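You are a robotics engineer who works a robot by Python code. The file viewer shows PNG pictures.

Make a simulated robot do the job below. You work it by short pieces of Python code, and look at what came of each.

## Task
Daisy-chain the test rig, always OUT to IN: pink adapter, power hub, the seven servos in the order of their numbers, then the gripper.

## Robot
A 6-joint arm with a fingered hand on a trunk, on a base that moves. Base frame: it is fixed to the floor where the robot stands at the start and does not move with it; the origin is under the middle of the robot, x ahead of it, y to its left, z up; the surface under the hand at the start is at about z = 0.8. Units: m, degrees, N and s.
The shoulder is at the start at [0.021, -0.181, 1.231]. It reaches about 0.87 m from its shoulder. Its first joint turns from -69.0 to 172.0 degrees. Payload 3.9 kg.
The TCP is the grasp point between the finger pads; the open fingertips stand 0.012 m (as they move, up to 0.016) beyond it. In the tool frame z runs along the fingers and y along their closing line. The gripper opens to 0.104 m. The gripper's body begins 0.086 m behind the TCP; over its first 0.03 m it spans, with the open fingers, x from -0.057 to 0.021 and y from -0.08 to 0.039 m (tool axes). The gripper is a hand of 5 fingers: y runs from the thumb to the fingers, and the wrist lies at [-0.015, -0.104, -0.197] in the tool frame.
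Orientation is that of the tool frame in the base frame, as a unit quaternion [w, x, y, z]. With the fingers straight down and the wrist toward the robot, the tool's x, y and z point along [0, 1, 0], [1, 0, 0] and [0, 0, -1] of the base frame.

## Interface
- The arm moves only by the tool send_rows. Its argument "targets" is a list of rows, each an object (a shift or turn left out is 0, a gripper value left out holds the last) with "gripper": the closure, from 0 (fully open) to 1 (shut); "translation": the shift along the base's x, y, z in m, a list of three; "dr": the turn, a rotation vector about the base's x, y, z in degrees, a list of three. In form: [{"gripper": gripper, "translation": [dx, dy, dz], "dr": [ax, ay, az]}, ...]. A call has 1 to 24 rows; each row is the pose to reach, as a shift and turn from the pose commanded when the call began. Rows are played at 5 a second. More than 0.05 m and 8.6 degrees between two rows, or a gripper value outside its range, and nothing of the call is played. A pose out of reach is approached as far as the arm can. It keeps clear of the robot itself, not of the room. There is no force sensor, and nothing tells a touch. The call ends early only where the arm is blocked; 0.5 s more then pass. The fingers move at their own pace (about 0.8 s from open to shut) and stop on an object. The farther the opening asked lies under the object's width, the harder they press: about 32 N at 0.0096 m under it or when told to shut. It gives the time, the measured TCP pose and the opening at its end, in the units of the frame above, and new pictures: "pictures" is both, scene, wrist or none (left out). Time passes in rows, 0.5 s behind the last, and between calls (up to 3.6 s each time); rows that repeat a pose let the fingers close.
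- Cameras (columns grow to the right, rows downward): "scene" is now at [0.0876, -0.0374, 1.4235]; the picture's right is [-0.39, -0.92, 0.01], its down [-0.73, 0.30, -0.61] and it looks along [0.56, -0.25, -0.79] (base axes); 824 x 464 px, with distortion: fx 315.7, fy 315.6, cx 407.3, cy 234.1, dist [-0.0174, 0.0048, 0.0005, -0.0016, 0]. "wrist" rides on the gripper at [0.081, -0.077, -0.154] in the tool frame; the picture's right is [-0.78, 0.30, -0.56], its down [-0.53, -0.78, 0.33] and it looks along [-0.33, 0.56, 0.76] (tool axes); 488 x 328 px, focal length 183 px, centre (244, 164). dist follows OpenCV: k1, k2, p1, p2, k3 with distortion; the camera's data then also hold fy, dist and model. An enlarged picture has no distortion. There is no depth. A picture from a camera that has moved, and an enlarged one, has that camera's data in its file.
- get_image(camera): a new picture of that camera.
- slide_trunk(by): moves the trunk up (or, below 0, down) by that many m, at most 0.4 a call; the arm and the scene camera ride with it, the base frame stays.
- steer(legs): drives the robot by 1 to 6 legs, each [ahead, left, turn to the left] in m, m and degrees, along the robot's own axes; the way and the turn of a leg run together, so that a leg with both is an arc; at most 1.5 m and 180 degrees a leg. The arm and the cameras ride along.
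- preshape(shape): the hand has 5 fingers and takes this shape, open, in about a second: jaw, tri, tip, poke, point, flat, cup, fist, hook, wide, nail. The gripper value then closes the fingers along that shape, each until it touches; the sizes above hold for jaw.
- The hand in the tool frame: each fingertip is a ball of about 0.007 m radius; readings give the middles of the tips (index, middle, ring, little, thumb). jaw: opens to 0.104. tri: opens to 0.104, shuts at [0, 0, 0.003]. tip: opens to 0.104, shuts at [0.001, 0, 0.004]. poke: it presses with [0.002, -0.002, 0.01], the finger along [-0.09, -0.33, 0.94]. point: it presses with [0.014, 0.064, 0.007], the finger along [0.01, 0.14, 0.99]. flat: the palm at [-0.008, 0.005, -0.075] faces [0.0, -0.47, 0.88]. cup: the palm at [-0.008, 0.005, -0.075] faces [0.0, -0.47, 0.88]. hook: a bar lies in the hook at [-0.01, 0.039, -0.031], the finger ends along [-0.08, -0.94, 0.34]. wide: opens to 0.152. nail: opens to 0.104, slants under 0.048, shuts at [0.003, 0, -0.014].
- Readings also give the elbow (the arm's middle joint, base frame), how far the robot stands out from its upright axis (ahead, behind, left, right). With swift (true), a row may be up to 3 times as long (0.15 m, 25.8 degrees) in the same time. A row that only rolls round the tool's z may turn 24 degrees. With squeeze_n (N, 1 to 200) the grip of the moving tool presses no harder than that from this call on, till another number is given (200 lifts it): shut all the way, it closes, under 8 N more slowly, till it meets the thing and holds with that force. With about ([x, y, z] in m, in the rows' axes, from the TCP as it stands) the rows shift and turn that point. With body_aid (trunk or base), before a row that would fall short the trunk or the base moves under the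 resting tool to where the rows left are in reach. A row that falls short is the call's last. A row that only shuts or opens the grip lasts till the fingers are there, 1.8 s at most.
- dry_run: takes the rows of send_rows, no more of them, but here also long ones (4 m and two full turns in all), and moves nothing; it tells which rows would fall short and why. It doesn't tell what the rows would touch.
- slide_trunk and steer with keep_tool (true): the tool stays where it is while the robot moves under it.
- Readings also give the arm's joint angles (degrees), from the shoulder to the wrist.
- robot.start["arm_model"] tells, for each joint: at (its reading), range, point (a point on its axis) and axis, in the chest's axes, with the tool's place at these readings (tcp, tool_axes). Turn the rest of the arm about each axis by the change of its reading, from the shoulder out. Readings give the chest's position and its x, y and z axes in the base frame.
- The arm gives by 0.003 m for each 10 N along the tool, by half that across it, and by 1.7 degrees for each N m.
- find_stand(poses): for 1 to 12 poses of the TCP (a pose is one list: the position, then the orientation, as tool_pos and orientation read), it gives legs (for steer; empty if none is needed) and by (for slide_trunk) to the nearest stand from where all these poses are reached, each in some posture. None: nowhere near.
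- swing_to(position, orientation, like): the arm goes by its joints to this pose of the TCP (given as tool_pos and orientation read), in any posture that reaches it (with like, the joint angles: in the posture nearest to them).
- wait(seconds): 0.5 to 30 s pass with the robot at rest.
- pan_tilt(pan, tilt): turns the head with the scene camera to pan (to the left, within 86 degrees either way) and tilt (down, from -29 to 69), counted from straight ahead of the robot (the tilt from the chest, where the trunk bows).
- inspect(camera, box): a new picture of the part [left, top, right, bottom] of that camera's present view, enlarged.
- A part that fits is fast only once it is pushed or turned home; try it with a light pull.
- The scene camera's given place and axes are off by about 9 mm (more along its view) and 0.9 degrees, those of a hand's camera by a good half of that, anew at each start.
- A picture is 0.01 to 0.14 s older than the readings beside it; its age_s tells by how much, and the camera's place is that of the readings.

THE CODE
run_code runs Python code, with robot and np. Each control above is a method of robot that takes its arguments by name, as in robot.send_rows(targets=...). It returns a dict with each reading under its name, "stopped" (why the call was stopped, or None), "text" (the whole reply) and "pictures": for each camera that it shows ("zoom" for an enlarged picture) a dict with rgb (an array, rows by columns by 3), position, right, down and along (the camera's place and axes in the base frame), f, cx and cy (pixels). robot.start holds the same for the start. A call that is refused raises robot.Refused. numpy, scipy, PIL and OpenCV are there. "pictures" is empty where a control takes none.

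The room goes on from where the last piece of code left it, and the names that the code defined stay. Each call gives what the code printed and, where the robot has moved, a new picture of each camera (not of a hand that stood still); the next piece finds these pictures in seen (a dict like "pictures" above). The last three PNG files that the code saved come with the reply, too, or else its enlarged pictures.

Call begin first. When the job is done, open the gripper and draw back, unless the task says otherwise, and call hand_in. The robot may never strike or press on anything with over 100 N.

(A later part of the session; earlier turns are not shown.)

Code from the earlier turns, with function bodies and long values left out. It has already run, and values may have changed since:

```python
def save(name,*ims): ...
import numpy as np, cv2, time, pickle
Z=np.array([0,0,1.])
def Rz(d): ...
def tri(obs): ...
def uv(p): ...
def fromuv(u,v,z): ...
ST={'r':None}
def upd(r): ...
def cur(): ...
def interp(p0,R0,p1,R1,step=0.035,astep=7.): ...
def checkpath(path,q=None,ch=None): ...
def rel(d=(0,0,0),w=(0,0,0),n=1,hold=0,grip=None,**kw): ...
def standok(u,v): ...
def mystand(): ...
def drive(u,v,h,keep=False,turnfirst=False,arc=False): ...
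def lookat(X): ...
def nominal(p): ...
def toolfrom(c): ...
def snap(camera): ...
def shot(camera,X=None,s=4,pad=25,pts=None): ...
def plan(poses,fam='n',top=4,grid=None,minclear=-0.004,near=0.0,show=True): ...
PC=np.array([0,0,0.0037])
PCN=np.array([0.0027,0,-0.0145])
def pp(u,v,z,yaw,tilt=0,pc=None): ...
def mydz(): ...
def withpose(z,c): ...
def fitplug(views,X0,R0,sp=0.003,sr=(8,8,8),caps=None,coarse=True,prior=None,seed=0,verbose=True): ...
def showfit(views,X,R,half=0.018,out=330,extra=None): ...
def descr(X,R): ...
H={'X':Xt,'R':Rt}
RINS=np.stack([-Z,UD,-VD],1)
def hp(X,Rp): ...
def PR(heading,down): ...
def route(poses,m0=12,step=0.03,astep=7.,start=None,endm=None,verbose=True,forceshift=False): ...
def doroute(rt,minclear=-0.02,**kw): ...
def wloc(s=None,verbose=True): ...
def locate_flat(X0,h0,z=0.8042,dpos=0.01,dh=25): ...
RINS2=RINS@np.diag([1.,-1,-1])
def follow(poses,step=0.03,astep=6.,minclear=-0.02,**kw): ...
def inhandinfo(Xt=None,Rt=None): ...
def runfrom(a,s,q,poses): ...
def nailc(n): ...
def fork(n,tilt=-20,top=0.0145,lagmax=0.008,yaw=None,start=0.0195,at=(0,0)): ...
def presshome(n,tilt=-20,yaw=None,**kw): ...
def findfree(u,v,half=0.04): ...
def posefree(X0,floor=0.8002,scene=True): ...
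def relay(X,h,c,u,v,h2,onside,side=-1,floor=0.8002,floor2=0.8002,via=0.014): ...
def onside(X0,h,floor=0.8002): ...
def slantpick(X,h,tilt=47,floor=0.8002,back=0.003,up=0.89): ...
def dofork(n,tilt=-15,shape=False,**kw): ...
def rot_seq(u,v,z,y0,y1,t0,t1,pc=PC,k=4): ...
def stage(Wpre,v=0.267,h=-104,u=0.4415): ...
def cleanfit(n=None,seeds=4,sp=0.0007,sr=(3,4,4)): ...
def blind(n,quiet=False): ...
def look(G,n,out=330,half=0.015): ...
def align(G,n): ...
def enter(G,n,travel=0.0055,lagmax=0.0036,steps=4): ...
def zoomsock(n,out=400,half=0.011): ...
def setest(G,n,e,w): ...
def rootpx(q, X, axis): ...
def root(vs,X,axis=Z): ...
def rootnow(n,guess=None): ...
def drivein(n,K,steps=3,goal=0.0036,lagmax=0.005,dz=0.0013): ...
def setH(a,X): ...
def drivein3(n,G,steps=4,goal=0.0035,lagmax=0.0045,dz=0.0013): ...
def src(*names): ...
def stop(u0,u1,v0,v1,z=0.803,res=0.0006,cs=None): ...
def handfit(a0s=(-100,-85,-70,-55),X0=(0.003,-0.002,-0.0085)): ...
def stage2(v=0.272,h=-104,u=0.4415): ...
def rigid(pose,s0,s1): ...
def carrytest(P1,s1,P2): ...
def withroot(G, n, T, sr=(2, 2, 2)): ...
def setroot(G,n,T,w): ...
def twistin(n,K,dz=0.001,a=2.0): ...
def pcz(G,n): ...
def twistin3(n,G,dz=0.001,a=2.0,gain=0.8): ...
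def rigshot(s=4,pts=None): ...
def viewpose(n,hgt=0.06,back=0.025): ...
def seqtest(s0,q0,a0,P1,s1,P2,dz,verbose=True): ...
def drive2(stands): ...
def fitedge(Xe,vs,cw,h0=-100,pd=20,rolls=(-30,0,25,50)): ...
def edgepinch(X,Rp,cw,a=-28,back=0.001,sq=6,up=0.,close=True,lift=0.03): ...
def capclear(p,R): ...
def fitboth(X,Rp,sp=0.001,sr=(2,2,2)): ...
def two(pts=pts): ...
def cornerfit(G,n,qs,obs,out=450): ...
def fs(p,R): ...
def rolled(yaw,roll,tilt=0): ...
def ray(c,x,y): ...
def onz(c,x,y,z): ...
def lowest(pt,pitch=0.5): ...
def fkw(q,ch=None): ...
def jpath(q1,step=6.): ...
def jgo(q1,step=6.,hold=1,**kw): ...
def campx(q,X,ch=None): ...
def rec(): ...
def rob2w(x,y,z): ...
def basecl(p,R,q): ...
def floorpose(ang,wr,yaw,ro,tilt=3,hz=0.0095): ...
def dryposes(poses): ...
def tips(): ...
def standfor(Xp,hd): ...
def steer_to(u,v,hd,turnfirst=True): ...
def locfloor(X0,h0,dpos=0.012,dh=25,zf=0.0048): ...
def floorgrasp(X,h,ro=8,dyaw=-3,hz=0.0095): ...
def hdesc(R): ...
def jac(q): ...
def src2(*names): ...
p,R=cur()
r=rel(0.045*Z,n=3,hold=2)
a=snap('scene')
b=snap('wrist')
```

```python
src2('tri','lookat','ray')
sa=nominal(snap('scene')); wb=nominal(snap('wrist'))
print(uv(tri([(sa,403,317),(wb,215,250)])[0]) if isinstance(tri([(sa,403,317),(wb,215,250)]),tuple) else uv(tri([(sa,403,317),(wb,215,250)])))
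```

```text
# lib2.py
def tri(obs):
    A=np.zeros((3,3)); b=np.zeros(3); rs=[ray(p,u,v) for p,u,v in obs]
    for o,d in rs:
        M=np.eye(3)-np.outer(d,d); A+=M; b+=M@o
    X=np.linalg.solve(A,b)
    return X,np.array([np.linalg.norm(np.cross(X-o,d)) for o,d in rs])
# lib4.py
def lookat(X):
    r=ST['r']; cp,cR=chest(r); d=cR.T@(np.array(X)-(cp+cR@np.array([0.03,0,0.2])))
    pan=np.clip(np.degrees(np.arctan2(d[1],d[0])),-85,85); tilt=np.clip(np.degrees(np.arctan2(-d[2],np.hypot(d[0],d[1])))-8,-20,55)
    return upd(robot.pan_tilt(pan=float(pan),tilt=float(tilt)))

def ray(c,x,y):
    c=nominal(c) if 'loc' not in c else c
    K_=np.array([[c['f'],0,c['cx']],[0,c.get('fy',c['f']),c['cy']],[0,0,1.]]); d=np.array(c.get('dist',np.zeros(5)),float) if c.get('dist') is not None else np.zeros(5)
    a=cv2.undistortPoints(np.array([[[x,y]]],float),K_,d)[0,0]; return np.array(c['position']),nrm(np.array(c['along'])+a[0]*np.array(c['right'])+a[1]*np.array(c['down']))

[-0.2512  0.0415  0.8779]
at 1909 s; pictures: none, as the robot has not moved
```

```python
src2('plugmodel','leanR','standok','inhandinfo')
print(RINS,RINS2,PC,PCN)
inhandinfo()
pt,Rt=hp(fromuv(0.4415,0.29,0.7975),PR(-104,18)); print(hdesc(Rt),uv(pt))
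o=plan([(pt,Rt)],top=6,minclear=-0.03)
o=plan([(pt,Rt)],fam='p',top=6,minclear=-0.03)
```

```text
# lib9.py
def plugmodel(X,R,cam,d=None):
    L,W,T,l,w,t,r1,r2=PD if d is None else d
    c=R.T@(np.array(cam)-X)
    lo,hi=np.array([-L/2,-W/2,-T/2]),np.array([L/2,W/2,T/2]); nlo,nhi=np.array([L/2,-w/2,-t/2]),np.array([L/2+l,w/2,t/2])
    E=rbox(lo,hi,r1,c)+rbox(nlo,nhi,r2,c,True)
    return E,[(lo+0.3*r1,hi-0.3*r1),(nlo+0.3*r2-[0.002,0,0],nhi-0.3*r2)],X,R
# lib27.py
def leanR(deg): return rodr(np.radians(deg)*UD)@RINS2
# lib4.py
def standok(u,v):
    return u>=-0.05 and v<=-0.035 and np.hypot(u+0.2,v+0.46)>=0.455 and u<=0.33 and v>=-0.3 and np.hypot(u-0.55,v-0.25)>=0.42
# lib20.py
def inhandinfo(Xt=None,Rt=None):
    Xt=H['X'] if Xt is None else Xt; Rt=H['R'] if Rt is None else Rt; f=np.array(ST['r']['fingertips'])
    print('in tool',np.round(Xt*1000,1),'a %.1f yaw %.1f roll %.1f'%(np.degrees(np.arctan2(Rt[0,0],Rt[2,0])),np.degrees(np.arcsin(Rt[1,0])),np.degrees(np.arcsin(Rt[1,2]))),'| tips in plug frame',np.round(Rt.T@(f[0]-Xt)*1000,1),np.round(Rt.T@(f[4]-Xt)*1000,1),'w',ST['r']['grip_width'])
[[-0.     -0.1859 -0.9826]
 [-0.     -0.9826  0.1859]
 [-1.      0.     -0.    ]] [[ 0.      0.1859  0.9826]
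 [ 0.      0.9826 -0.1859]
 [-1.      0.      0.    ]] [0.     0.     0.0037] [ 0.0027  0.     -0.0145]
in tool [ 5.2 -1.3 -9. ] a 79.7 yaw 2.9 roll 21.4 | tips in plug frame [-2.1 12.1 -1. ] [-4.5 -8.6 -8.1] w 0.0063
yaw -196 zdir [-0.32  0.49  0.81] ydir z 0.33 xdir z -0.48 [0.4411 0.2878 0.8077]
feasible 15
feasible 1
at 1909 s; pictures: none, as the robot has not moved
```

```python
H['R']=H['R']@np.diag([1,-1,-1.]); inhandinfo()
pt,Rt=hp(fromuv(0.4415,0.29,0.7975),PR(-104,18)); print(hdesc(Rt),uv(pt))
o=plan([(pt,Rt)],top=6,minclear=-0.03)
o=plan([(pt,Rt)],fam='p',top=6,minclear=-0.03)
o=plan([pp(0.26,0.38,0.81,250,5)],top=6,minclear=-0.03)
o=plan([pp(0.26,0.38,0.81,200,5)],top=6,minclear=-0.03)
```

```text
in tool [ 5.2 -1.3 -9. ] a 79.7 yaw 2.9 roll -21.4 | tips in plug frame [ -2.1 -12.1   1. ] [-4.5  8.6  8.1] w 0.0063
yaw -199 zdir [-0.   -0.38 -0.92] ydir z -0.36 xdir z -0.13 [0.4354 0.2926 0.7894]
feasible 209
   (39, (0.32, -0.24, 40.0, 0.1), [[-20, 53, 0, 94, 70, -75, -128]], (0.015, 'index-table'))
   (37, (0.28, -0.24, 40.0, 0.1), [[-28, 60, 0, 94, 78, -67, -130]], (0.015, 'index-table'))
   (37, (0.24, -0.24, 30.0, 0.01), [[-28, 79, 0, 104, 91, -66, -129]], (0.015, 'index-table'))
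   (37, (0.32, -0.2, 40.0, 0.1), [[-29, 55, 0, 103, 69, -70, -121]], (0.015, 'index-table'))
   (36, (0.24, -0.16, 30.0, 0.1), [[-29, 54, 0, 105, 67, -73, -129]], (0.015, 'index-table'))
   (35, (0.24, -0.2, 30.0, 0.1), [[-20, 51, 0, 97, 67, -79, -135]], (0.015, 'index-table'))
feasible 300
   (43, (0.2, -0.2, 30.0, 0.1), [[-22, 59, 0, 70, -98, 71, 18]], (0.015, 'index-table'))
   (43, (0.32, -0.28, 40.0, 0.01), [[-23, 73, 0, 76, -83, 70, 32]], (0.015, 'index-table'))
   (43, (0.32, -0.24, 40.0, 0.1), [[-17, 56, 0, 69, -101, 72, 29]], (0.015, 'index-table'))
   (42, (0.28, -0.2, 30.0, 0.01), [[-22, 70, 0, 89, -92, 73, 37]], (0.015, 'index-table'))
   (42, (0.28, -0.24, 40.0, 0.1), [[-24, 60, 0, 68, -94, 67, 24]], (0.015, 'index-table'))
   (41, (0.28, -0.28, 40.0, 0.1), [[-13, 57, 0, 57, -98, 74, 18]], (0.015, 'index-table'))
feasible 222
   (39, (0.28, -0.12, 60.0, 0.1), [[-26, 62, 0, 86, 103, -72, -122]], (0.026, 'thumb-table'))
   (38, (0.24, -0.16, 60.0, 0.1), [[-25, 63, 0, 75, 107, -76, -132]], (0.026, 'thumb-table'))
   (38, (0.24, -0.04, 50.0, 0.1), [[-27, 54, 0, 102, 89, -77, -113]], (0.026, 'thumb-table'))
   (37, (0.2, -0.08, 50.0, 0.1), [[-28, 60, 0, 94, 97, -75, -122]], (0.026, 'thumb-table'))
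   (37, (0.16, -0.12, 50.0, 0.1), [[-27, 63, 0, 83, 102, -78, -132]], (0.026, 'thumb-table'))
   (36, (0.28, -0.2, 60.0, 0.01), [[-29, 82, 0, 78, 126, -74, -131]], (0.026, 'thumb-table'))
feasible 424
   (53, (0.28, -0.2, 50.0, 0.1), [[-10, 55, 0, 75, 98, -61, -92]], (0.026, 'thumb-table'))
   (53, (0.32, -0.16, 50.0, 0.1), [[-13, 51, 0, 86, 90, -58, -81]], (0.02, 'fore-chair'))
   (51, (0.2, -0.2, 40.0, 0.01), [[-15, 71, 0, 87, 111, -62, -90]], (0.026, 'thumb-table'))
   (51, (0.24, -0.12, 40.0, 0.1), [[-15, 49, 0, 92, 86, -62, -84]], (0.024, 'fore-chair'))
   (50, (0.32, -0.2, 50.0, 0.1), [[-4, 50, 0, 74, 90, -65, -87]], (0.026, 'thumb-table'))
   (50, (0.32, -0.24, 50.0, 0.01), [[-5, 65, 0, 80, 103, -65, -82]], (0.025, 'fore-chair'))
at 1909 s; pictures: none, as the robot has not moved
```

```python
p,R=cur()
d=fromuv(0.07,-0.035,0.0)-fromuv(0,0,0)
for dz in (0,0.02):
    print(checkpath(interp(p,R,p+d+dz*Z,R,0.02,5)))
print(robot.dry_run(targets=[{'translation':(d*0.5+0.01*Z).tolist()},{'translation':(d+0.02*Z).tolist()}])['text'][:400])
print(robot.start['arm_model'].keys() if isinstance(robot.start['arm_model'],dict) else robot.start['arm_model'])
print([j['range'] for j in robot.start['arm_model']['joints']] if 'joints' in robot.start['arm_model'] else '')
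P=[hp(fromuv(0.15,0.50,1.22),PR(-165,-25)),hp(fromuv(0.2,0.45,1.12),PR(-150,-25)),hp(fromuv(0.3,0.36,0.98),PR(-130,-15)),hp(fromuv(0.40,0.30,0.86),PR(-112,5)),hp(fromuv(0.4415,0.29,0.7975),PR(-104,18))]
for a in P: print(np.round(uv(a[0]),3),hdesc(a[1]))
o=plan(P,top=6,minclear=-0.03)
```

```text
{'ok': False, 'at': 1, 'n': 4, 'q': array([ 22.,  84.,   0., 123.,  89., -71.,  31.]), 'e': np.float64(0.01681833225084109)}
{'ok': False, 'at': 1, 'n': 5, 'q': array([ 21.,  89.,   0., 120.,  94., -67.,  28.]), 'e': np.float64(0.0048080643725164395)}
would fall short: row 1, 2 (row 1: the arm can't take that pose from this posture; short by 0.015 m and 0.0 degrees; the last pose is in reach with the trunk moved by -0.05 m; with body_aid the robot looks for a place from which the rows are in reach)
fingertips at the last pose, as now bent (base frame): [[-0.033, 0.141, 1.294], [-0.01, 0.133, 1.333], [0.008, 0.134, 1.336], [0.021, 0.135, 1.338],
dict_keys(['at', 'range', 'point', 'axis', 'slides', 'tcp', 'tool_axes'])

[0.152 0.5   1.21 ] yaw -260 zdir [-0.47  0.46 -0.75] ydir z -0.31 xdir z 0.58
[0.202 0.451 1.11 ] yaw -245 zdir [-0.57  0.33 -0.75] ydir z -0.31 xdir z 0.58
[0.3   0.362 0.97 ] yaw -225 zdir [-0.55  0.02 -0.84] ydir z -0.34 xdir z 0.43
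[0.396 0.303 0.851] yaw -207 zdir [-0.25 -0.29 -0.92] ydir z -0.37 xdir z 0.10
[0.435 0.293 0.789] yaw -199 zdir [-0.   -0.38 -0.92] ydir z -0.36 xdir z -0.13
feasible 0
at 1909 s; pictures: scene, wrist
```

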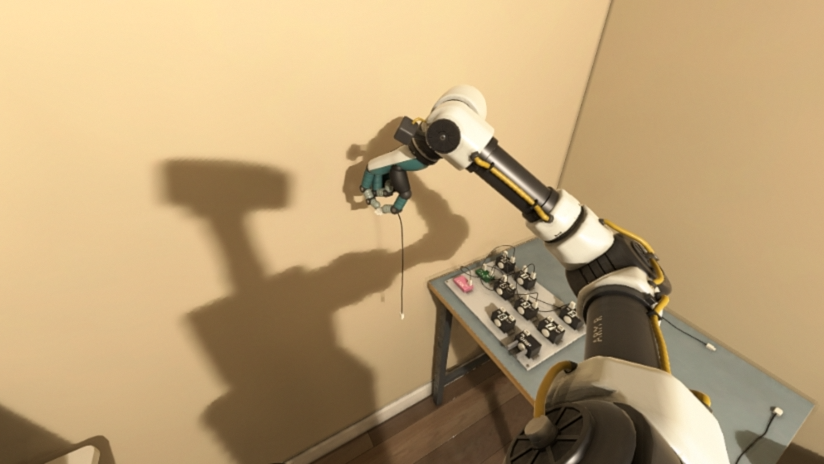

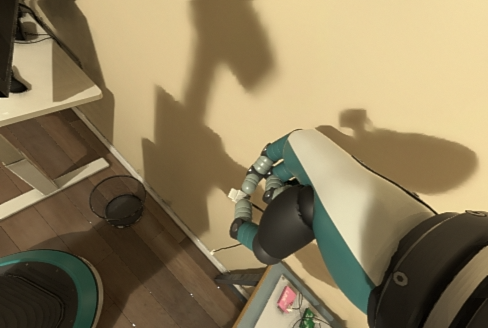

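```python
for A in [pp(0.15,0.42,1.22,200,-10),pp(0.15,0.42,1.22,170,-10),pp(0.18,0.45,1.22,150,-10),pp(0.2,0.42,1.15,200,-10),pp(0.2,0.42,1.15,180,-10),pp(0.22,0.38,1.08,220,-10),pp(0.22,0.38,1.08,200,-10),pp(0.33,0.33,0.95,238,0)]:
    print(np.round(uv(A[0]),2),hdesc(A[1])); o=plan([A],top=3,minclear=-0.0)
```

```text
[0.15 0.42 1.21] yaw -254 zdir [-0.05  0.17 -0.98] ydir z 0.00 xdir z 0.17
feasible 49
   (34, (0.28, -0.08, 50.0, 0.1), [[15, 91, 0, 109, 127, -80, -35]], (0.245, 'wrist-bwall'))
   (25, (0.2, -0.04, 40.0, 0.1), [[17, 91, 0, 118, 129, -81, -36]], (0.245, 'wrist-bwall'))
   (20, (0.2, -0.16, 50.0, 0.01), [[17, 106, 0, 86, 143, -95, -53]], (0.245, 'wrist-bwall'))
[0.15 0.42 1.21] yaw 76 zdir [ 0.04  0.17 -0.98] ydir z 0.00 xdir z 0.17
feasible 99
   (33, (0.28, -0.2, 50.0, 0.1), [[22, 83, 0, 94, 107, -81, -19]], (0.268, 'fore-chair'))
   (33, (0.32, -0.24, 60.0, 0.01), [[20, 102, 0, 79, 124, -81, -26]], (0.288, 'fore-chair'))
   (33, (0.28, -0.16, 50.0, 0.01), [[17, 107, 0, 99, 131, -71, -19]], (0.29, 'wrist-bwall'))
[0.18 0.45 1.21] yaw 56 zdir [ 0.1   0.14 -0.98] ydir z 0.00 xdir z 0.17
feasible 155
   (49, (0.28, -0.24, 50.0, 0.1), [[9, 94, 0, 86, 112, -66, -13]], (0.298, 'wrist-bwall'))
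   (47, (0.32, -0.2, 50.0, 0.1), [[9, 93, 0, 97, 106, -62, -2]], (0.298, 'wrist-bwall'))
   (44, (0.2, -0.2, 40.0, 0.1), [[15, 89, 0, 95, 108, -71, -12]], (0.298, 'wrist-bwall'))
[0.2  0.42 1.14] yaw -254 zdir [-0.05  0.17 -0.98] ydir z 0.00 xdir z 0.17
feasible 61
   (34, (0.32, -0.12, 50.0, 0.1), [[9, 85, 0, 102, 120, -80, -45]], (0.245, 'wrist-bwall'))
   (32, (0.24, -0.08, 40.0, 0.1), [[9, 84, 0, 111, 122, -81, -45]], (0.244, 'fore-chair'))
   (28, (0.24, -0.2, 50.0, 0.1), [[2, 93, 0, 81, 130, -87, -66]], (0.245, 'wrist-bwall'))
[0.2  0.42 1.14] yaw 86 zdir [ 0.01  0.17 -0.98] ydir z 0.00 xdir z 0.17
feasible 87
   (33, (0.32, -0.2, 50.0, 0.1), [[16, 78, 0, 90, 108, -82, -34]], (0.234, 'fore-chair'))
   (32, (0.28, -0.12, 40.0, 0.1), [[17, 72, 0, 109, 104, -83, -24]], (0.196, 'fore-chair'))
   (31, (0.24, -0.16, 40.0, 0.1), [[15, 77, 0, 100, 110, -83, -34]], (0.229, 'fore-chair'))
[0.22 0.38 1.07] yaw -234 zdir [-0.1   0.14 -0.98] ydir z 0.00 xdir z 0.17
feasible 45
   (29, (0.28, -0.16, 50.0, 0.1), [[-3, 86, 0, 97, 124, -85, -72]], (0.232, 'fore-chair'))
   (29, (0.32, -0.12, 50.0, 0.01), [[9, 93, 0, 107, 132, -86, -59]], (0.192, 'fore-chair'))
   (28, (0.2, -0.12, 40.0, 0.1), [[-3, 85, 0, 106, 123, -87, -72]], (0.23, 'fore-chair'))
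[0.22 0.38 1.07] yaw -254 zdir [-0.05  0.17 -0.98] ydir z 0.00 xdir z 0.17
feasible 78
   (33, (0.24, -0.12, 40.0, 0.1), [[-12, 96, 0, 109, 130, -63, -61]], (0.228, 'thumb-chair'))
   (33, (0.12, -0.12, 30.0, 0.1), [[-10, 94, 0, 105, 130, -74, -71]], (0.228, 'thumb-chair'))
   (31, (0.32, -0.28, 60.0, 0.1), [[-5, 88, 0, 67, 129, -83, -74]], (0.228, 'thumb-chair'))
[0.33 0.33 0.94] yaw -216 zdir [ 0.  0. -1.] ydir z 0.00 xdir z 0.00
feasible 62
   (37, (0.16, -0.12, 30.0, 0.1), [[-26, 84, 0, 107, 115, -77, -112]], (0.067, 'cam-chair'))
   (36, (0.24, -0.16, 40.0, 0.1), [[-30, 89, 0, 102, 122, -70, -111]], (0.067, 'cam-chair'))
   (36, (0.28, -0.24, 50.0, 0.1), [[-28, 87, 0, 84, 128, -76, -119]], (0.067, 'cam-chair'))
at 1909 s; pictures: none, as the robot has not moved
```

```python
PL=[pp(0.17,0.44,1.21,165,-10),pp(0.19,0.41,1.14,185,-10),pp(0.24,0.37,1.05,208,-10),pp(0.33,0.33,0.94,232,0),pp(0.41,0.30,0.86,250,5),hp(fromuv(0.4415,0.29,0.7975),PR(-104,18))]
s0=np.array(list(mystand())+[mydz()]); q0=np.array(ST['r']['joint angles'],float)
res=[]
for u in (0.2,0.24,0.28,0.32):
  for v in (-0.12,-0.16,-0.2,-0.24):
    for hh in (35,40,45,50,55):
        if not standok(u,v): continue
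        b=rigid(cur(),s0,(u,v,hh)); ms=[]; q=q0; a=b
        for x in PL:
            m,q,a=runfrom(a,np.array([u,v,hh,s0[3]]),q,[x]); ms.append(int(m))
        res.append((min(ms),(u,v,hh),np.round(uv(b[0]),2).tolist(),ms,np.round(q).astype(int).tolist()))
res.sort(key=lambda x:-x[0])
for x in res[:10]: print(x)
res.sort(key=lambda x:-min(x[3][:4]))
for x in res[:6]: print(x)
```

```text
(-1, (0.2, -0.12, 40), [0.1, 0.47, 1.26], [-1, -1, -1, -1, -1, -1], [-66, 109, 0, 99, 164, -11, -172])
(-1, (0.2, -0.12, 45), [0.04, 0.46, 1.26], [-1, -1, -1, -1, -1, -1], [-66, 105, 0, 96, 164, -13, -172])
(-1, (0.2, -0.12, 50), [-0.01, 0.44, 1.26], [-1, -1, -1, -1, -1, -1], [-66, 102, 0, 92, 164, -15, -172])
(-1, (0.2, -0.12, 55), [-0.05, 0.42, 1.26], [-1, -1, -1, -1, -1, -1], [-66, 101, 0, 88, 164, -17, -172])
(-1, (0.2, -0.16, 45), [0.04, 0.42, 1.26], [-1, -1, -1, -1, -1, -1], [-66, 102, 0, 93, 164, -18, -172])
(-1, (0.2, -0.16, 50), [-0.01, 0.4, 1.26], [-1, -1, -1, -1, -1, -1], [-66, 97, 0, 91, 164, -20, -172])
(-1, (0.2, -0.16, 55), [-0.05, 0.38, 1.26], [-1, -1, -1, -1, -1, -1], [-66, 102, 0, 83, 164, -22, -172])
(-1, (0.2, -0.2, 50), [-0.01, 0.36, 1.26], [-1, -1, -1, -1, -1, -1], [-66, 100, 0, 83, 164, -26, -172])
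(-1, (0.2, -0.2, 55), [-0.05, 0.34, 1.26], [-1, -1, -1, -1, -1, -1], [-66, 97, 0, 83, 164, -24, -172])
(-1, (0.24, -0.12, 45), [0.08, 0.46, 1.26], [-1, -1, -1, -1, -1, -1], [-66, 110, 0, 101, 164, -8, -172])
(-45, (0.28, -0.12, 40), [0.18, 0.47, 1.26], [23, 25, 24, 21, -33, -45], [-50, 62, 0, 114, 65, -52, -112])
(-45, (0.32, -0.16, 45), [0.16, 0.42, 1.26], [20, 21, 20, 25, -33, -45], [-46, 63, 0, 110, 70, -52, -112])
(-45, (0.28, -0.2, 45), [0.12, 0.38, 1.26], [20, 20, 19, 23, -33, -45], [-50, 72, 0, 102, 84, -44, -122])
(-45, (0.2, -0.2, 40), [0.1, 0.39, 1.26], [18, 21, 18, 21, -33, -45], [-54, 76, 0, 96, 95, -42, -137])
(-45, (0.24, -0.12, 35), [0.19, 0.47, 1.26], [18, 19, 17, 21, -33, -45], [-48, 63, 0, 112, 68, -54, -120])
(-45, (0.24, -0.16, 40), [0.14, 0.43, 1.26], [21, 26, 24, 16, -33, -45], [-55, 73, 0, 107, 80, -42, -122])
at 1909 s; pictures: none, as the robot has not moved
```

```python
PL=[pp(0.14,0.50,1.21,160,-10),pp(0.15,0.47,1.14,178,-10),pp(0.18,0.42,1.06,198,-10),pp(0.24,0.365,0.96,222,-3),pp(0.30,0.335,0.87,242,5),hp(fromuv(0.325,0.325,0.8075),PR(-110,0))]
res=[]
for u in (0.16,0.2,0.24,0.28,0.32):
  for v in (-0.04,-0.08,-0.12,-0.16,-0.2):
    for hh in (30,35,40,45,50,55):
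        if not standok(u,v): continue
        b=rigid(cur(),s0,(u,v,hh)); ms=[]; q=q0; a=b
        if uv(b[0])[0]<0.09: continue
        for x in PL:
            m,q,a=runfrom(a,np.array([u,v,hh,s0[3]]),q,[x]); ms.append(int(m))
        res.append((min(ms),(u,v,hh),np.round(uv(b[0]),2).tolist(),ms,np.round(q).astype(int).tolist()))
res.sort(key=lambda x:-x[0])
for x in res[:6]: print(x)
res.sort(key=lambda x:-min(x[3][:4]))
for x in res[:6]: print(x)
```

```text
(18, (0.2, -0.12, 40), [0.1, 0.47, 1.26], [20, 29, 30, 25, 27, 18], [-21, 39, 0, 106, 48, -96, -108])
(17, (0.16, -0.12, 35), [0.11, 0.47, 1.26], [20, 20, 21, 23, 30, 17], [-19, 39, 0, 104, 46, -98, -114])
(16, (0.16, -0.08, 35), [0.11, 0.51, 1.26], [16, 19, 22, 16, 19, 18], [-26, 37, 0, 111, 44, -97, -110])
(16, (0.2, -0.16, 40), [0.1, 0.43, 1.26], [16, 16, 17, 19, 27, 17], [-15, 40, 0, 98, 49, -97, -112])
(15, (0.32, -0.16, 50), [0.11, 0.4, 1.26], [19, 21, 21, 24, 32, 15], [-10, 35, 0, 97, 47, -100, -103])
(14, (0.32, -0.12, 50), [0.11, 0.44, 1.26], [22, 30, 31, 32, 34, 14], [-15, 32, 0, 104, 45, -101, -99])
(12, (0.28, -0.12, 45), [0.12, 0.46, 1.26], [23, 24, 25, 28, 35, 12], [-14, 32, 0, 104, 43, -102, -104])
(11, (0.24, -0.08, 40), [0.14, 0.51, 1.26], [23, 29, 29, 30, 30, 11], [-19, 28, 0, 110, 37, -104, -107])
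(14, (0.32, -0.12, 50), [0.11, 0.44, 1.26], [22, 30, 31, 32, 34, 14], [-15, 32, 0, 104, 45, -101, -99])
(10, (0.16, -0.04, 30), [0.16, 0.56, 1.26], [21, 26, 26, 24, 25, 10], [-23, 26, 0, 114, 32, -105, -116])
(10, (0.2, -0.08, 35), [0.15, 0.51, 1.26], [21, 22, 22, 25, 31, 10], [-18, 28, 0, 109, 36, -104, -113])
(18, (0.2, -0.12, 40), [0.1, 0.47, 1.26], [20, 29, 30, 25, 27, 18], [-21, 39, 0, 106, 48, -96, -108])
at 1909 s; pictures: none, as the robot has not moved
```

```python
r=upd(robot.steer(legs=[[0.,0.,-53.6]])); print(r['stopped'],r['grip_width'],mystand(),uv(cur()[0]))
r=lookat(fromuv(0.2,0.4,0.95))
```

```text
None 0.007 (0.337, -0.282, 41.5) [0.2208 0.3038 1.2597]
at 1913 s; pictures: scene, wrist
```

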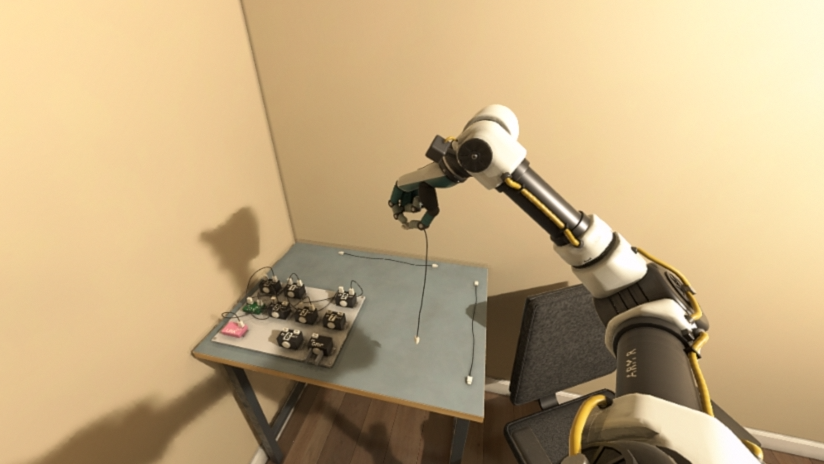

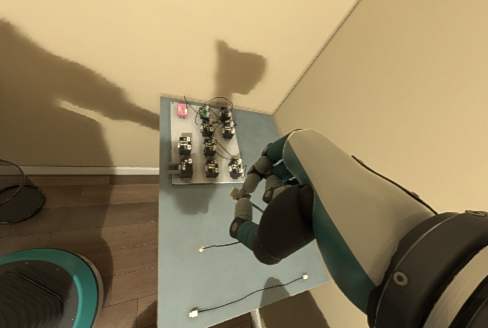

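```python
r=drive(0.2,-0.12,40,arc=True); print(r['grip_width'],mystand(),uv(cur()[0]))
r=follow(PL[:2],step=0.02,astep=5,hold=1); print(r['grip_width'],r['joint angles'])
r=lookat(fromuv(0.15,0.45,0.9))
```

```text
0.007 (0.202, -0.117, 40.0) [0.0998 0.4692 1.2595]
0.0071 [19.1, 69.7, 0.0, 99.0, 102.0, -86.5, -30.9]
at 1923 s; pictures: scene, wrist
```

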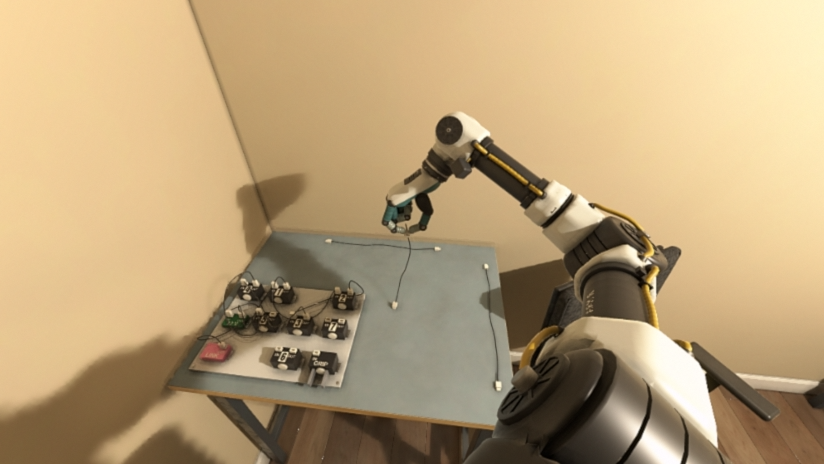

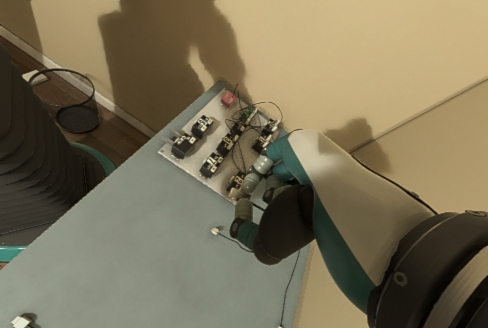

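```python
r=follow(PL[2:4],step=0.02,astep=5,hold=1); print(r['grip_width'],r['joint angles'])
```

```text
0.0071 [-19.5, 78.8, 0.0, 107.2, 111.9, -70.7, -85.7]
at 1926 s; pictures: scene, wrist
```

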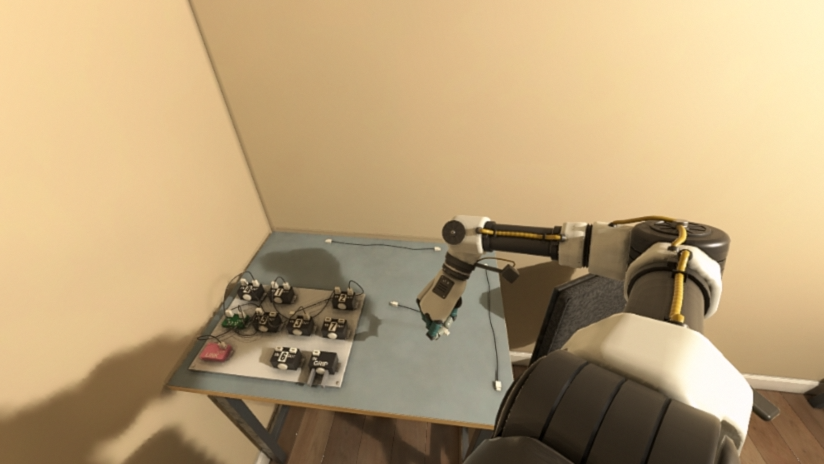

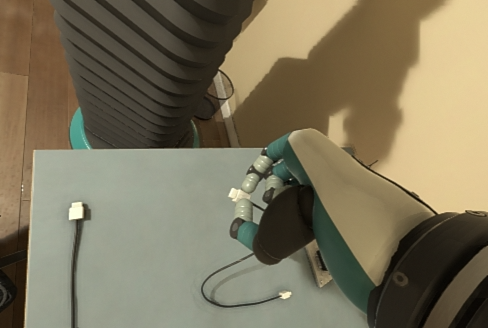

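```python
im=handfit(a0s=(70,80,90),X0=(0.005,-0.0013,-0.009))
r=follow([PL[4]],step=0.02,astep=5,hold=1); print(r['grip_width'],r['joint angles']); save('a.png',im)
src2('setH')
```

```text
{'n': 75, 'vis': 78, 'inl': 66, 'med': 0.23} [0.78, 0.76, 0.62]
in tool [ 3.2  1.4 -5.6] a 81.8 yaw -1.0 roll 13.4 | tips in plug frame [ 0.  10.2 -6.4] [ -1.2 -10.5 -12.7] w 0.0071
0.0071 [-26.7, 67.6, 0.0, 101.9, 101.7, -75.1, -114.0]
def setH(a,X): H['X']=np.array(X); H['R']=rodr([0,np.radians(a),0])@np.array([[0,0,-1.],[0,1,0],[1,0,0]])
at 1927 s; pictures: scene, wrist, a.png
```

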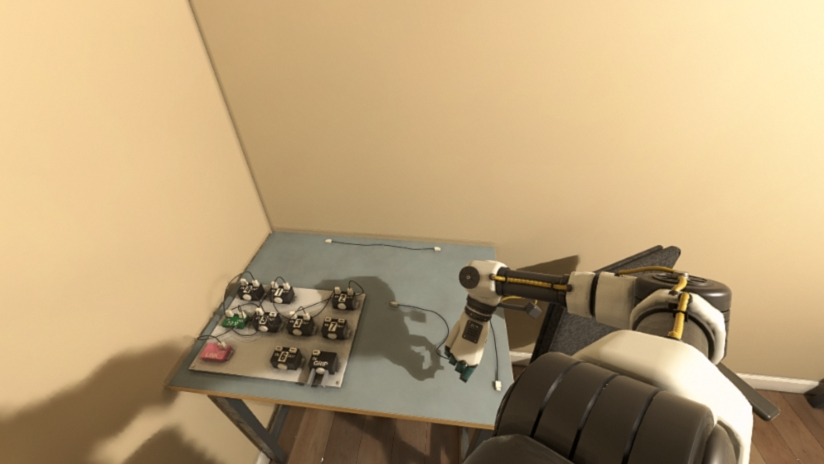

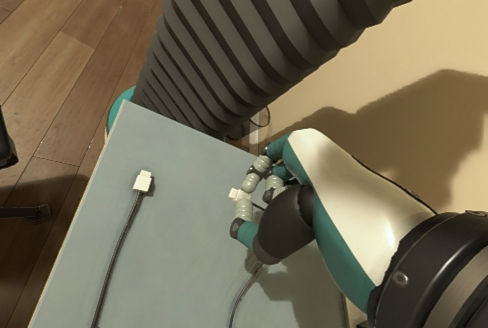

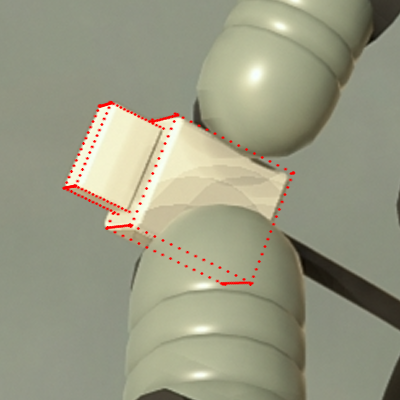

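```python
H['R']=H['R']@np.diag([1,-1,-1.]); H['X']=np.array([0.004,0,-0.0075]); inhandinfo()
pt,Rt=hp(fromuv(0.32,0.335,0.8042+0.016),PR(-118,0)); r=follow([(pt,Rt)],step=0.015,astep=5,hold=1)
c=wloc(verbose=False); p,R=toolfrom(c); print(c['loc'],uv(p-cur()[0])*1000)
pt,Rt=hp(fromuv(0.32,0.335,0.8042+0.002),PR(-118,0))
f=np.array(ST['r']['fingertips']); print('tips z at target',[(pt+Rt@x)[2]-0.8002 for x in f])
```

```text
in tool [ 4.   0.  -7.5] a 81.8 yaw -1.0 roll -13.4 | tips in plug frame [ -0.5 -11.1   4.2] [-1.8  9.6 10.4] w 0.0071
None [-1.1374 -0.8946  0.1036]
tips z at target [np.float64(0.009996204868696568), np.float64(0.052164818889607334), np.float64(0.05797967916765623), np.float64(0.061022886262240617), np.float64(0.016119923812541903)]
at 1930 s; pictures: scene, wrist, 7916_zoom.png, 7917_zoom.png
```

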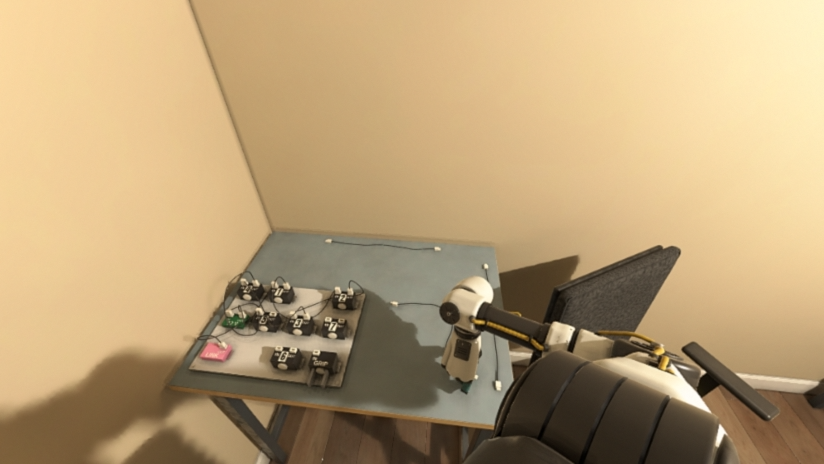

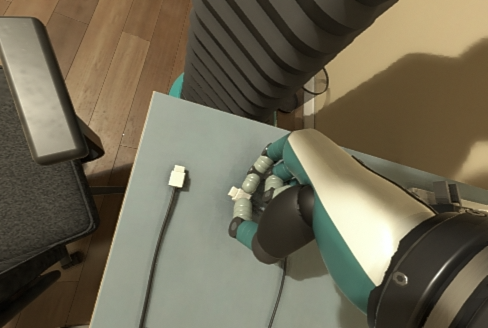

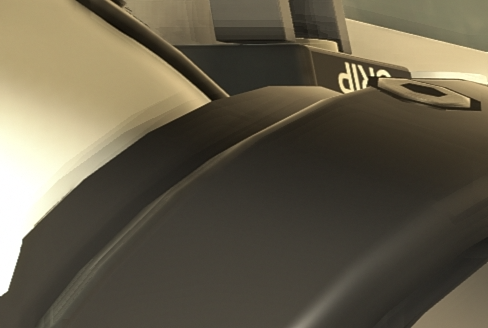

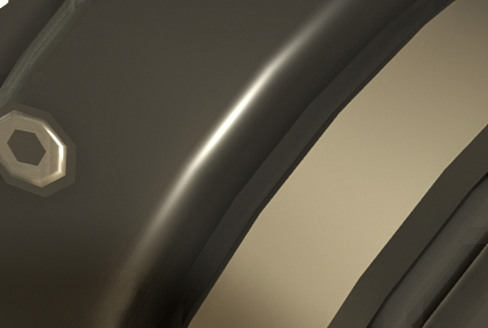

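```python
r=rel(-0.013*Z,n=3,hold=1); r=rel(grip=0.76,hold=4); r=rel(0.05*Z,n=5,hold=1,grip=0.78)
print(r['grip_width'],uv(cur()[0]))
```

```text
0.0234 [0.3175 0.338  0.8493]
at 1934 s; pictures: scene, wrist
```

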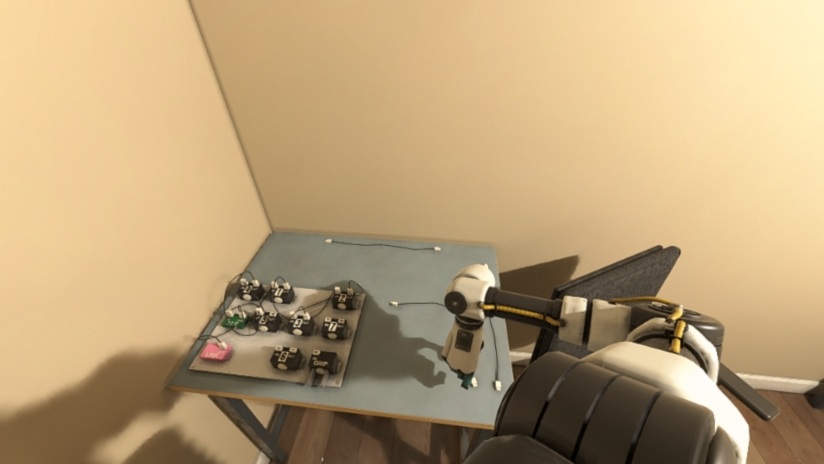

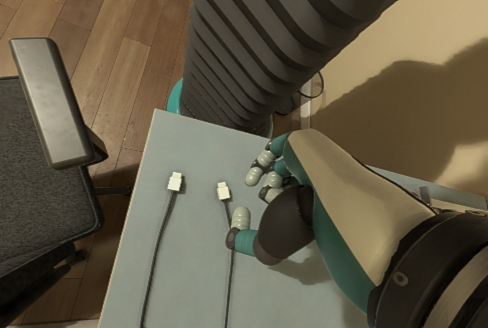

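```python
wb=nominal(snap('wrist')); X0=onz(wb,224,192,0.8042); X1=onz(wb,230,225,0.8022); print(uv(X0),np.degrees(np.arctan2(*(X0-X1)[[1,0]])))
h0=np.degrees(np.arctan2(*(X0-X1)[[1,0]])); a=uv(X0)
rt=route([pp(0.30,0.34,0.93,200,0),pp(0.30,0.34,0.93,110,5),pp(a[0],a[1],0.87,h0+180,5)],tail=[pp(a[0],a[1],0.808,h0+180,5)],m0=14,endm=22)
```

```text
[-0.3774  0.2549  0.8042] -71.12369001927657
route [('move', 0, 2, 99), ('shift', (0.28, -0.24, 40.0, 0.1)), ('move', 2, 11, 18), ('shift', (0.28, -0.28, 40.0, 0.1)), ('move', 11, 34, 13), ('shift', (0.16, -0.16, 80.0, 0.1)), ('move', 34, 43, 28)] end q [29, 10, 0, 45, -28, -60, 67] (-0.033, 'cam-lwall')
at 1934 s; pictures: none, as the robot has not moved
```

```python
src2('onz','nominal','findfree','flatplug','wloc','rigclear','capclear')
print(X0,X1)
```

```text
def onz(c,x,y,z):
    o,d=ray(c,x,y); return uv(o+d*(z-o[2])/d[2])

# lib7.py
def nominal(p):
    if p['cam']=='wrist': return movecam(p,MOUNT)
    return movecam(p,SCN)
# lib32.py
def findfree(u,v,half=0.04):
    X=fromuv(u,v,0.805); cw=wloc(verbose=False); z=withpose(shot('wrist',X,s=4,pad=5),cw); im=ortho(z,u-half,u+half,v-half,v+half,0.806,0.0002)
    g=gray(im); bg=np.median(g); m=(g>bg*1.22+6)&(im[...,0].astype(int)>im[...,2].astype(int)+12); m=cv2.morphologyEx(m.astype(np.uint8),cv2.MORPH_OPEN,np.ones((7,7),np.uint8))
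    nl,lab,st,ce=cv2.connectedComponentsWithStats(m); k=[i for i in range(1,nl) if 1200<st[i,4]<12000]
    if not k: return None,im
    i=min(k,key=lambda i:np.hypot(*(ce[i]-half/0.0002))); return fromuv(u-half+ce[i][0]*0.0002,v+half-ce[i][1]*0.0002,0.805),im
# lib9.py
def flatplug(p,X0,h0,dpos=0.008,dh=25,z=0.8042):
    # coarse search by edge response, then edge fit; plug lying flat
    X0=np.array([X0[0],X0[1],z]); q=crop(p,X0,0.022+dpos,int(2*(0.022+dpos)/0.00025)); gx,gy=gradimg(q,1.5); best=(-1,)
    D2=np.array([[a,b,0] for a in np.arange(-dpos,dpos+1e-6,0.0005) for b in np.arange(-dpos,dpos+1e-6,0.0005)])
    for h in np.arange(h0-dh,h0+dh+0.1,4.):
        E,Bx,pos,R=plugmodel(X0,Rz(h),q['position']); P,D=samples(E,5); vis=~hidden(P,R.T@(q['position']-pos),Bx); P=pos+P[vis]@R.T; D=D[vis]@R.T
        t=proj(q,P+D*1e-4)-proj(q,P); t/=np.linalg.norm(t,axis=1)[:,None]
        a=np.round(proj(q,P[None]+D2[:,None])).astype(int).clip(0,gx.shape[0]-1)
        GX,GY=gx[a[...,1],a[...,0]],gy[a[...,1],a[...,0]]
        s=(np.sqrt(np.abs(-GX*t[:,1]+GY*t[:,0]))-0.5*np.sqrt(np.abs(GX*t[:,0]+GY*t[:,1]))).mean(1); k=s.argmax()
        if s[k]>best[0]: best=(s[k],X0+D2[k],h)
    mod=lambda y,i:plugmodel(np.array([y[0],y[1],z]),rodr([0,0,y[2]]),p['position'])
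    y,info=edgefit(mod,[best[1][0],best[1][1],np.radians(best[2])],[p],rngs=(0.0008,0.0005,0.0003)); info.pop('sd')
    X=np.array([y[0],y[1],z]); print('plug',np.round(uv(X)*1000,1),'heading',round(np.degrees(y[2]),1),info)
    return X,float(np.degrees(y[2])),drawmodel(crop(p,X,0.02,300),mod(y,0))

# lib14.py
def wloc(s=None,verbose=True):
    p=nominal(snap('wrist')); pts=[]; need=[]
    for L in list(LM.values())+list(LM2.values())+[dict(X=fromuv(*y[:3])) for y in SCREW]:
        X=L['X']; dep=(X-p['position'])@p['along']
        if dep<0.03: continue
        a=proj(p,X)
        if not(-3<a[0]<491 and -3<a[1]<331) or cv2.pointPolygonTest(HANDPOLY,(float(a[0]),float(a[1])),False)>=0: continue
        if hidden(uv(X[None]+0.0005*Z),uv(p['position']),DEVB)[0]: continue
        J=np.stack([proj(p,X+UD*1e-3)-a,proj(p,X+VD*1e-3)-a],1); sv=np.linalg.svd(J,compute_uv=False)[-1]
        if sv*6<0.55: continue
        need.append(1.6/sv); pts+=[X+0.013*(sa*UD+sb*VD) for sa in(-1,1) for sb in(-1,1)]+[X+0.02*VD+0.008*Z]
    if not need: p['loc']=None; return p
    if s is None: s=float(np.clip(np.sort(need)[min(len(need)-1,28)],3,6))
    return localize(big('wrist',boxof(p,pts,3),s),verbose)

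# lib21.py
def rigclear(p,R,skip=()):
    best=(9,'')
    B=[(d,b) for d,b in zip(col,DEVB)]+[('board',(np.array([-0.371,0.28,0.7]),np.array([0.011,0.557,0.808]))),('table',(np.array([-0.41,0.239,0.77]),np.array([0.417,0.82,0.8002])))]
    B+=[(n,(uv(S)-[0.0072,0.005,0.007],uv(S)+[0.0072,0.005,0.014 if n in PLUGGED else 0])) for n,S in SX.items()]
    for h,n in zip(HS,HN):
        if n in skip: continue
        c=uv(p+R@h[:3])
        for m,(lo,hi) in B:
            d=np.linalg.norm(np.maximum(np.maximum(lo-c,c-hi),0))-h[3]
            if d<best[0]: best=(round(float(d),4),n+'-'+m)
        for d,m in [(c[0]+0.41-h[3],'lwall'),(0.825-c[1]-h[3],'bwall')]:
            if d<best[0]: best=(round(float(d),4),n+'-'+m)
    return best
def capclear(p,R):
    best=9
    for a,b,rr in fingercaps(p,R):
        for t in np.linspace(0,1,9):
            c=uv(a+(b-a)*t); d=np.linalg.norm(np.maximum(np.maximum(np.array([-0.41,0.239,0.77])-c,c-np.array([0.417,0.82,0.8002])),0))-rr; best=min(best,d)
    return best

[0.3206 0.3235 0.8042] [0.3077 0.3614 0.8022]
at 1934 s; pictures: none, as the robot has not moved
```

```python
a=[0.3206,0.3235]; h0=-172
rt=route([pp(0.30,0.34,0.93,200,0),pp(0.30,0.34,0.93,110,5),pp(a[0],a[1],0.87,h0+180,5)],tail=[pp(a[0],a[1],0.808,h0+180,5)],m0=14,endm=22)
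o=plan([pp(a[0],a[1],0.87,h0+180,5),pp(a[0],a[1],0.808,h0+180,5)],top=5)
o=plan([pp(a[0],a[1],0.808,h0+180,5),pp(0.3,0.33,0.83,60,5)],top=5)
```

```text
route [('move', 0, 2, 99), ('shift', (0.28, -0.24, 40.0, 0.1)), ('move', 2, 9, 18), ('shift', (0.24, -0.28, 20.0, 0.1)), ('move', 9, 35, 17)] end q [31, 4, 0, 43, -32, -87, 103] (0.024, 'thumb-table')
feasible 72
   (18, (0.28, -0.28, 20.0, 0.1), [[33, 1, 0, 52, -35, -97, 99], [36, 1, 0, 35, -34, -85, 107]], (0.024, 'thumb-table'))
   (17, (0.24, -0.28, 20.0, 0.1), [[29, 5, 0, 58, -32, -98, 96], [31, 4, 0, 43, -32, -87, 103]], (0.024, 'thumb-table'))
   (15, (0.0, -0.04, 0.0, 0.1), [[-11, 10, 0, 108, -27, -97, 79], [-11, 8, 0, 97, -29, -86, 84]], (0.024, 'thumb-table'))
   (15, (0.28, -0.28, 60.0, 0.1), [[-29, 61, 0, 99, 44, -100, 151], [-18, 45, 0, 84, 25, -99, 138]], (0.024, 'thumb-table'))
   (14, (0.0, -0.04, 20.0, 0.1), [[-41, 41, 0, 122, 3, -100, 122], [-34, 28, 0, 109, -8, -92, 114]], (0.024, 'thumb-table'))
feasible 144
   (25, (0.24, -0.28, 20.0, 0.1), [[31, 4, 0, 43, -32, -87, 103], [15, 6, 0, 72, -26, -67, 54]], (0.024, 'thumb-table'))
   (24, (0.0, -0.04, 10.0, 0.1), [[-21, 18, 0, 103, -19, -90, 97], [-37, 29, 0, 114, -13, -58, 66]], (0.024, 'thumb-table'))
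   (23, (0.32, -0.28, 30.0, 0.1), [[31, 6, 0, 43, -28, -91, 110], [14, 7, 0, 72, -27, -72, 63]], (0.024, 'thumb-table'))
   (22, (0.2, -0.24, 20.0, 0.1), [[19, 6, 0, 62, -29, -92, 100], [5, 9, 0, 85, -23, -70, 53]], (0.024, 'thumb-table'))
   (22, (0.28, -0.28, 30.0, 0.1), [[26, 10, 0, 51, -25, -93, 107], [10, 12, 0, 77, -23, -73, 62]], (0.024, 'thumb-table'))
at 1934 s; pictures: none, as the robot has not moved
```

```python
r=doroute(rt,hold=1); print(mystand(),r['joint angles'],uv(cur()[0]))
lookat(fromuv(0.2,0.4,0.8))
X,h,im,c=locate_flat(fromuv(a[0],a[1],0.8042),h0); print(c['loc'])
save('a.png',im)
```

```text
stand (0.287, -0.236, 40.2) 0.11 tool moved mm [ 1.9  1.4 -0.7] J [13.9, 42.2, 0.0, 76.1, 65.4, -105.0, -102.6]
stand (0.237, -0.285, 20.0) 0.11 tool moved mm [0.2 1.  0.6] J [36.6, 28.8, 0.0, 60.9, 60.0, -97.7, -84.3]
(0.238, -0.285, 20.0) [29.3, 5.3, 0.0, 57.2, -31.1, -96.6, 96.4] [0.3215 0.3185 0.856 ]
plug [324.  331.  804.2] heading -171.7 {'n': 82, 'vis': 97, 'inl': 64, 'med': 0.26}
None
at 1953 s; pictures: scene, wrist, a.png
```

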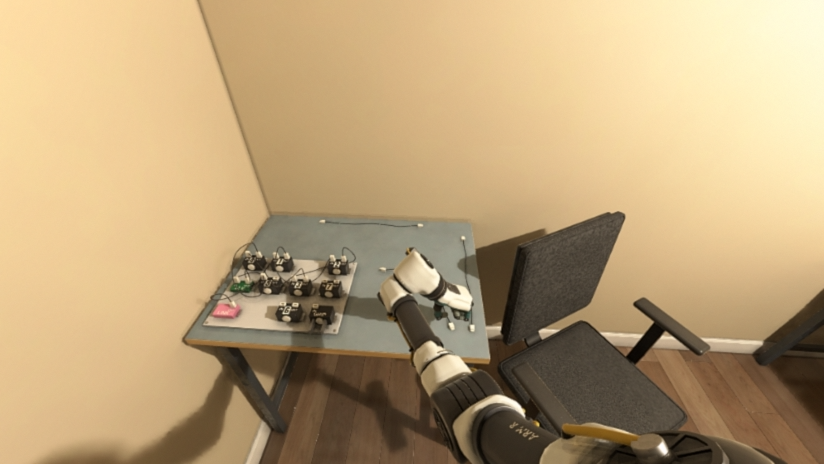

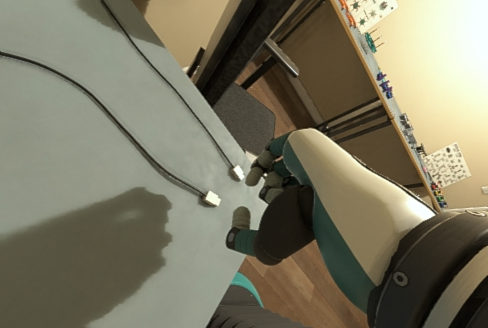

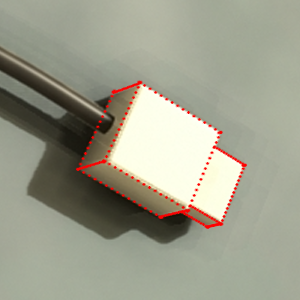

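```python
c1=nominal(snap('wrist')); v1=withpose(shot('wrist',X,s=6,pad=5),c1)
a=uv(X)
r=follow([pp(a[0],a[1],0.8079+0.018,h+180,5)],step=0.015,hold=2)
c2=nominal(snap('wrist')); v2=withpose(shot('wrist',X,s=6,pad=5),c2)
Xf,Rf,info=fitplug([v1,v2],X,Rz(h),sp=0.003,sr=(3,3,4),caps=None)
print(uv(Xf),descr(Xf,Rf),info)
save('a.png',showfit([v1,v2],Xf,Rf,0.02,330))
```

```text
fit {'n': 113, 'vis': 192, 'inl': 91, 'med': 0.26} shift [-1.03 -0.86  2.36] [-0.9  2.3  0.6] sd [0.13 0.1  0.26 0.38 0.26 0.22]
[0.3229 0.3317 0.8066] plug uv [322.9 331.7 806.6] heading -171.0 pitchdown 2.3 roll -0.8 {'n': 113, 'vis': 192, 'inl': 91, 'med': 0.26}
at 1954 s; pictures: scene, wrist, a.png
```

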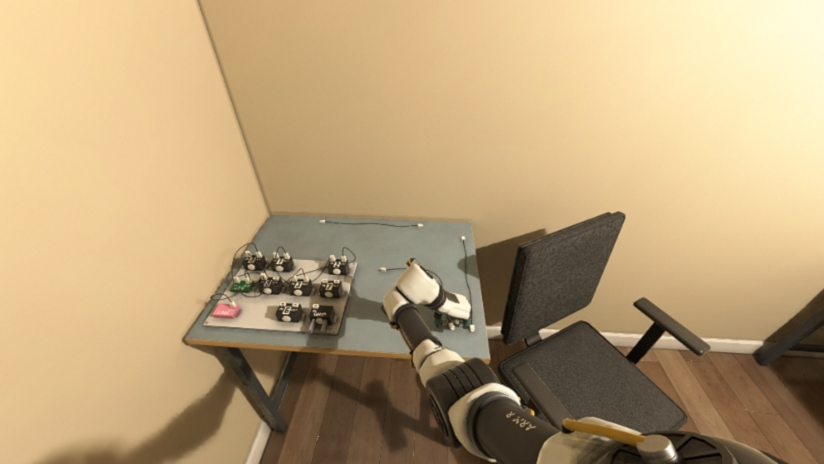

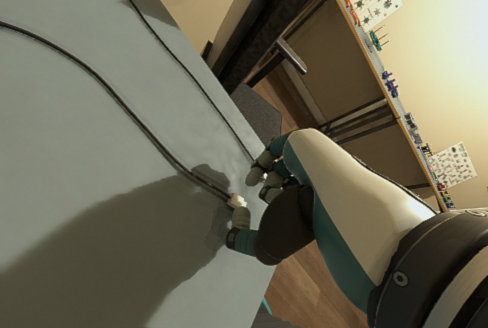

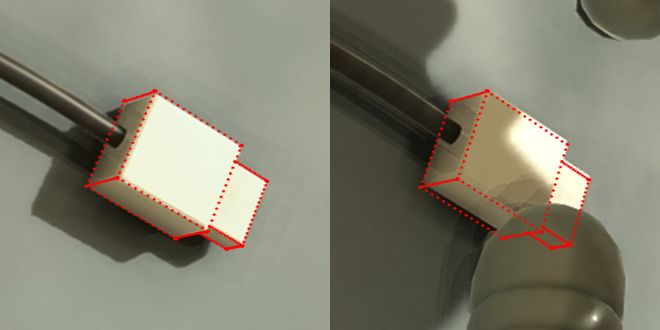

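```python
a=uv(Xf); h=-171.0
st=pp(a[0],a[1],0.835,h+180,5)
LIFT=[pp(0.30,0.35,0.92,35,20),pp(0.22,0.40,1.06,60,40),pp(0.14,0.40,1.22,76,50)]
LAY=[pp(0.115,0.37,1.21,76,50),pp(0.13,0.365,1.16,74,50),pp(0.25,0.335,1.07,72,38),pp(0.39,0.30,0.92,72,15),pp(0.435,0.29,0.83,74,5)]
for x in LIFT+LAY:
    print(np.round(uv(x[0]),2)); o=plan([x],top=2)
```

```text
[0.31 0.34 0.91]
feasible 118
   (26, (0.24, -0.28, 40.0, -0.08), [[-26, 120, 0, 115, 83, -86, 125]], (0.134, 'thumb-table'))
   (23, (0.2, -0.24, 40.0, 0.01), [[-42, 114, 0, 118, 71, -81, 135]], (0.134, 'thumb-table'))
[0.23 0.4  1.05]
feasible 121
   (22, (0.2, -0.2, 50.0, 0.1), [[-43, 119, 0, 117, 74, -90, 112]], (0.248, 'cam-7O'))
   (22, (0.32, -0.28, 60.0, 0.01), [[-35, 124, 0, 96, 87, -92, 94]], (0.248, 'cam-7O'))
[0.15 0.4  1.21]
feasible 92
   (15, (0.24, -0.28, 60.0, 0.1), [[-29, 124, 0, 101, 77, -99, 78]], (0.348, 'cam-lwall'))
   (15, (0.28, -0.28, 30.0, 0.1), [[71, -4, 0, 34, -61, -100, 16]], (0.348, 'cam-lwall'))
[0.13 0.37 1.2 ]
feasible 57
   (15, (0.24, -0.28, 60.0, 0.1), [[-33, 131, 0, 104, 84, -96, 84]], (0.323, 'cam-lwall'))
   (14, (0.32, -0.28, 70.0, 0.1), [[-34, 126, 0, 96, 86, -100, 83]], (0.323, 'cam-lwall'))
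[0.14 0.36 1.15]
feasible 68
   (18, (0.24, -0.28, 60.0, 0.1), [[-38, 129, 0, 106, 83, -94, 90]], (0.31, 'cam-gI'))
   (17, (0.32, -0.28, 70.0, 0.1), [[-38, 124, 0, 98, 85, -98, 89]], (0.31, 'cam-gI'))
[0.26 0.33 1.06]
feasible 64
   (20, (0.24, -0.28, 50.0, 0.1), [[-37, 109, 0, 120, 59, -94, 103]], (0.241, 'index-chair'))
   (19, (0.28, -0.28, 50.0, 0.1), [[-45, 127, 0, 117, 71, -81, 109]], (0.241, 'index-chair'))
[0.4  0.3  0.91]
feasible 142
   (32, (0.24, -0.28, 20.0, 0.1), [[4, 19, 0, 100, -14, -83, 35]], (0.095, 'palm-chair'))
   (31, (0.2, -0.24, 20.0, 0.1), [[-8, 27, 0, 110, -8, -83, 41]], (0.095, 'palm-chair'))
[0.44 0.29 0.82]
feasible 273
   (50, (0.24, -0.28, 20.0, 0.1), [[-7, 27, 0, 92, -2, -59, 45]], (0.047, 'thumb-table'))
   (47, (0.32, -0.28, 30.0, 0.1), [[-12, 27, 0, 96, -7, -64, 57]], (0.047, 'thumb-table'))
at 1954 s; pictures: none, as the robot has not moved
```

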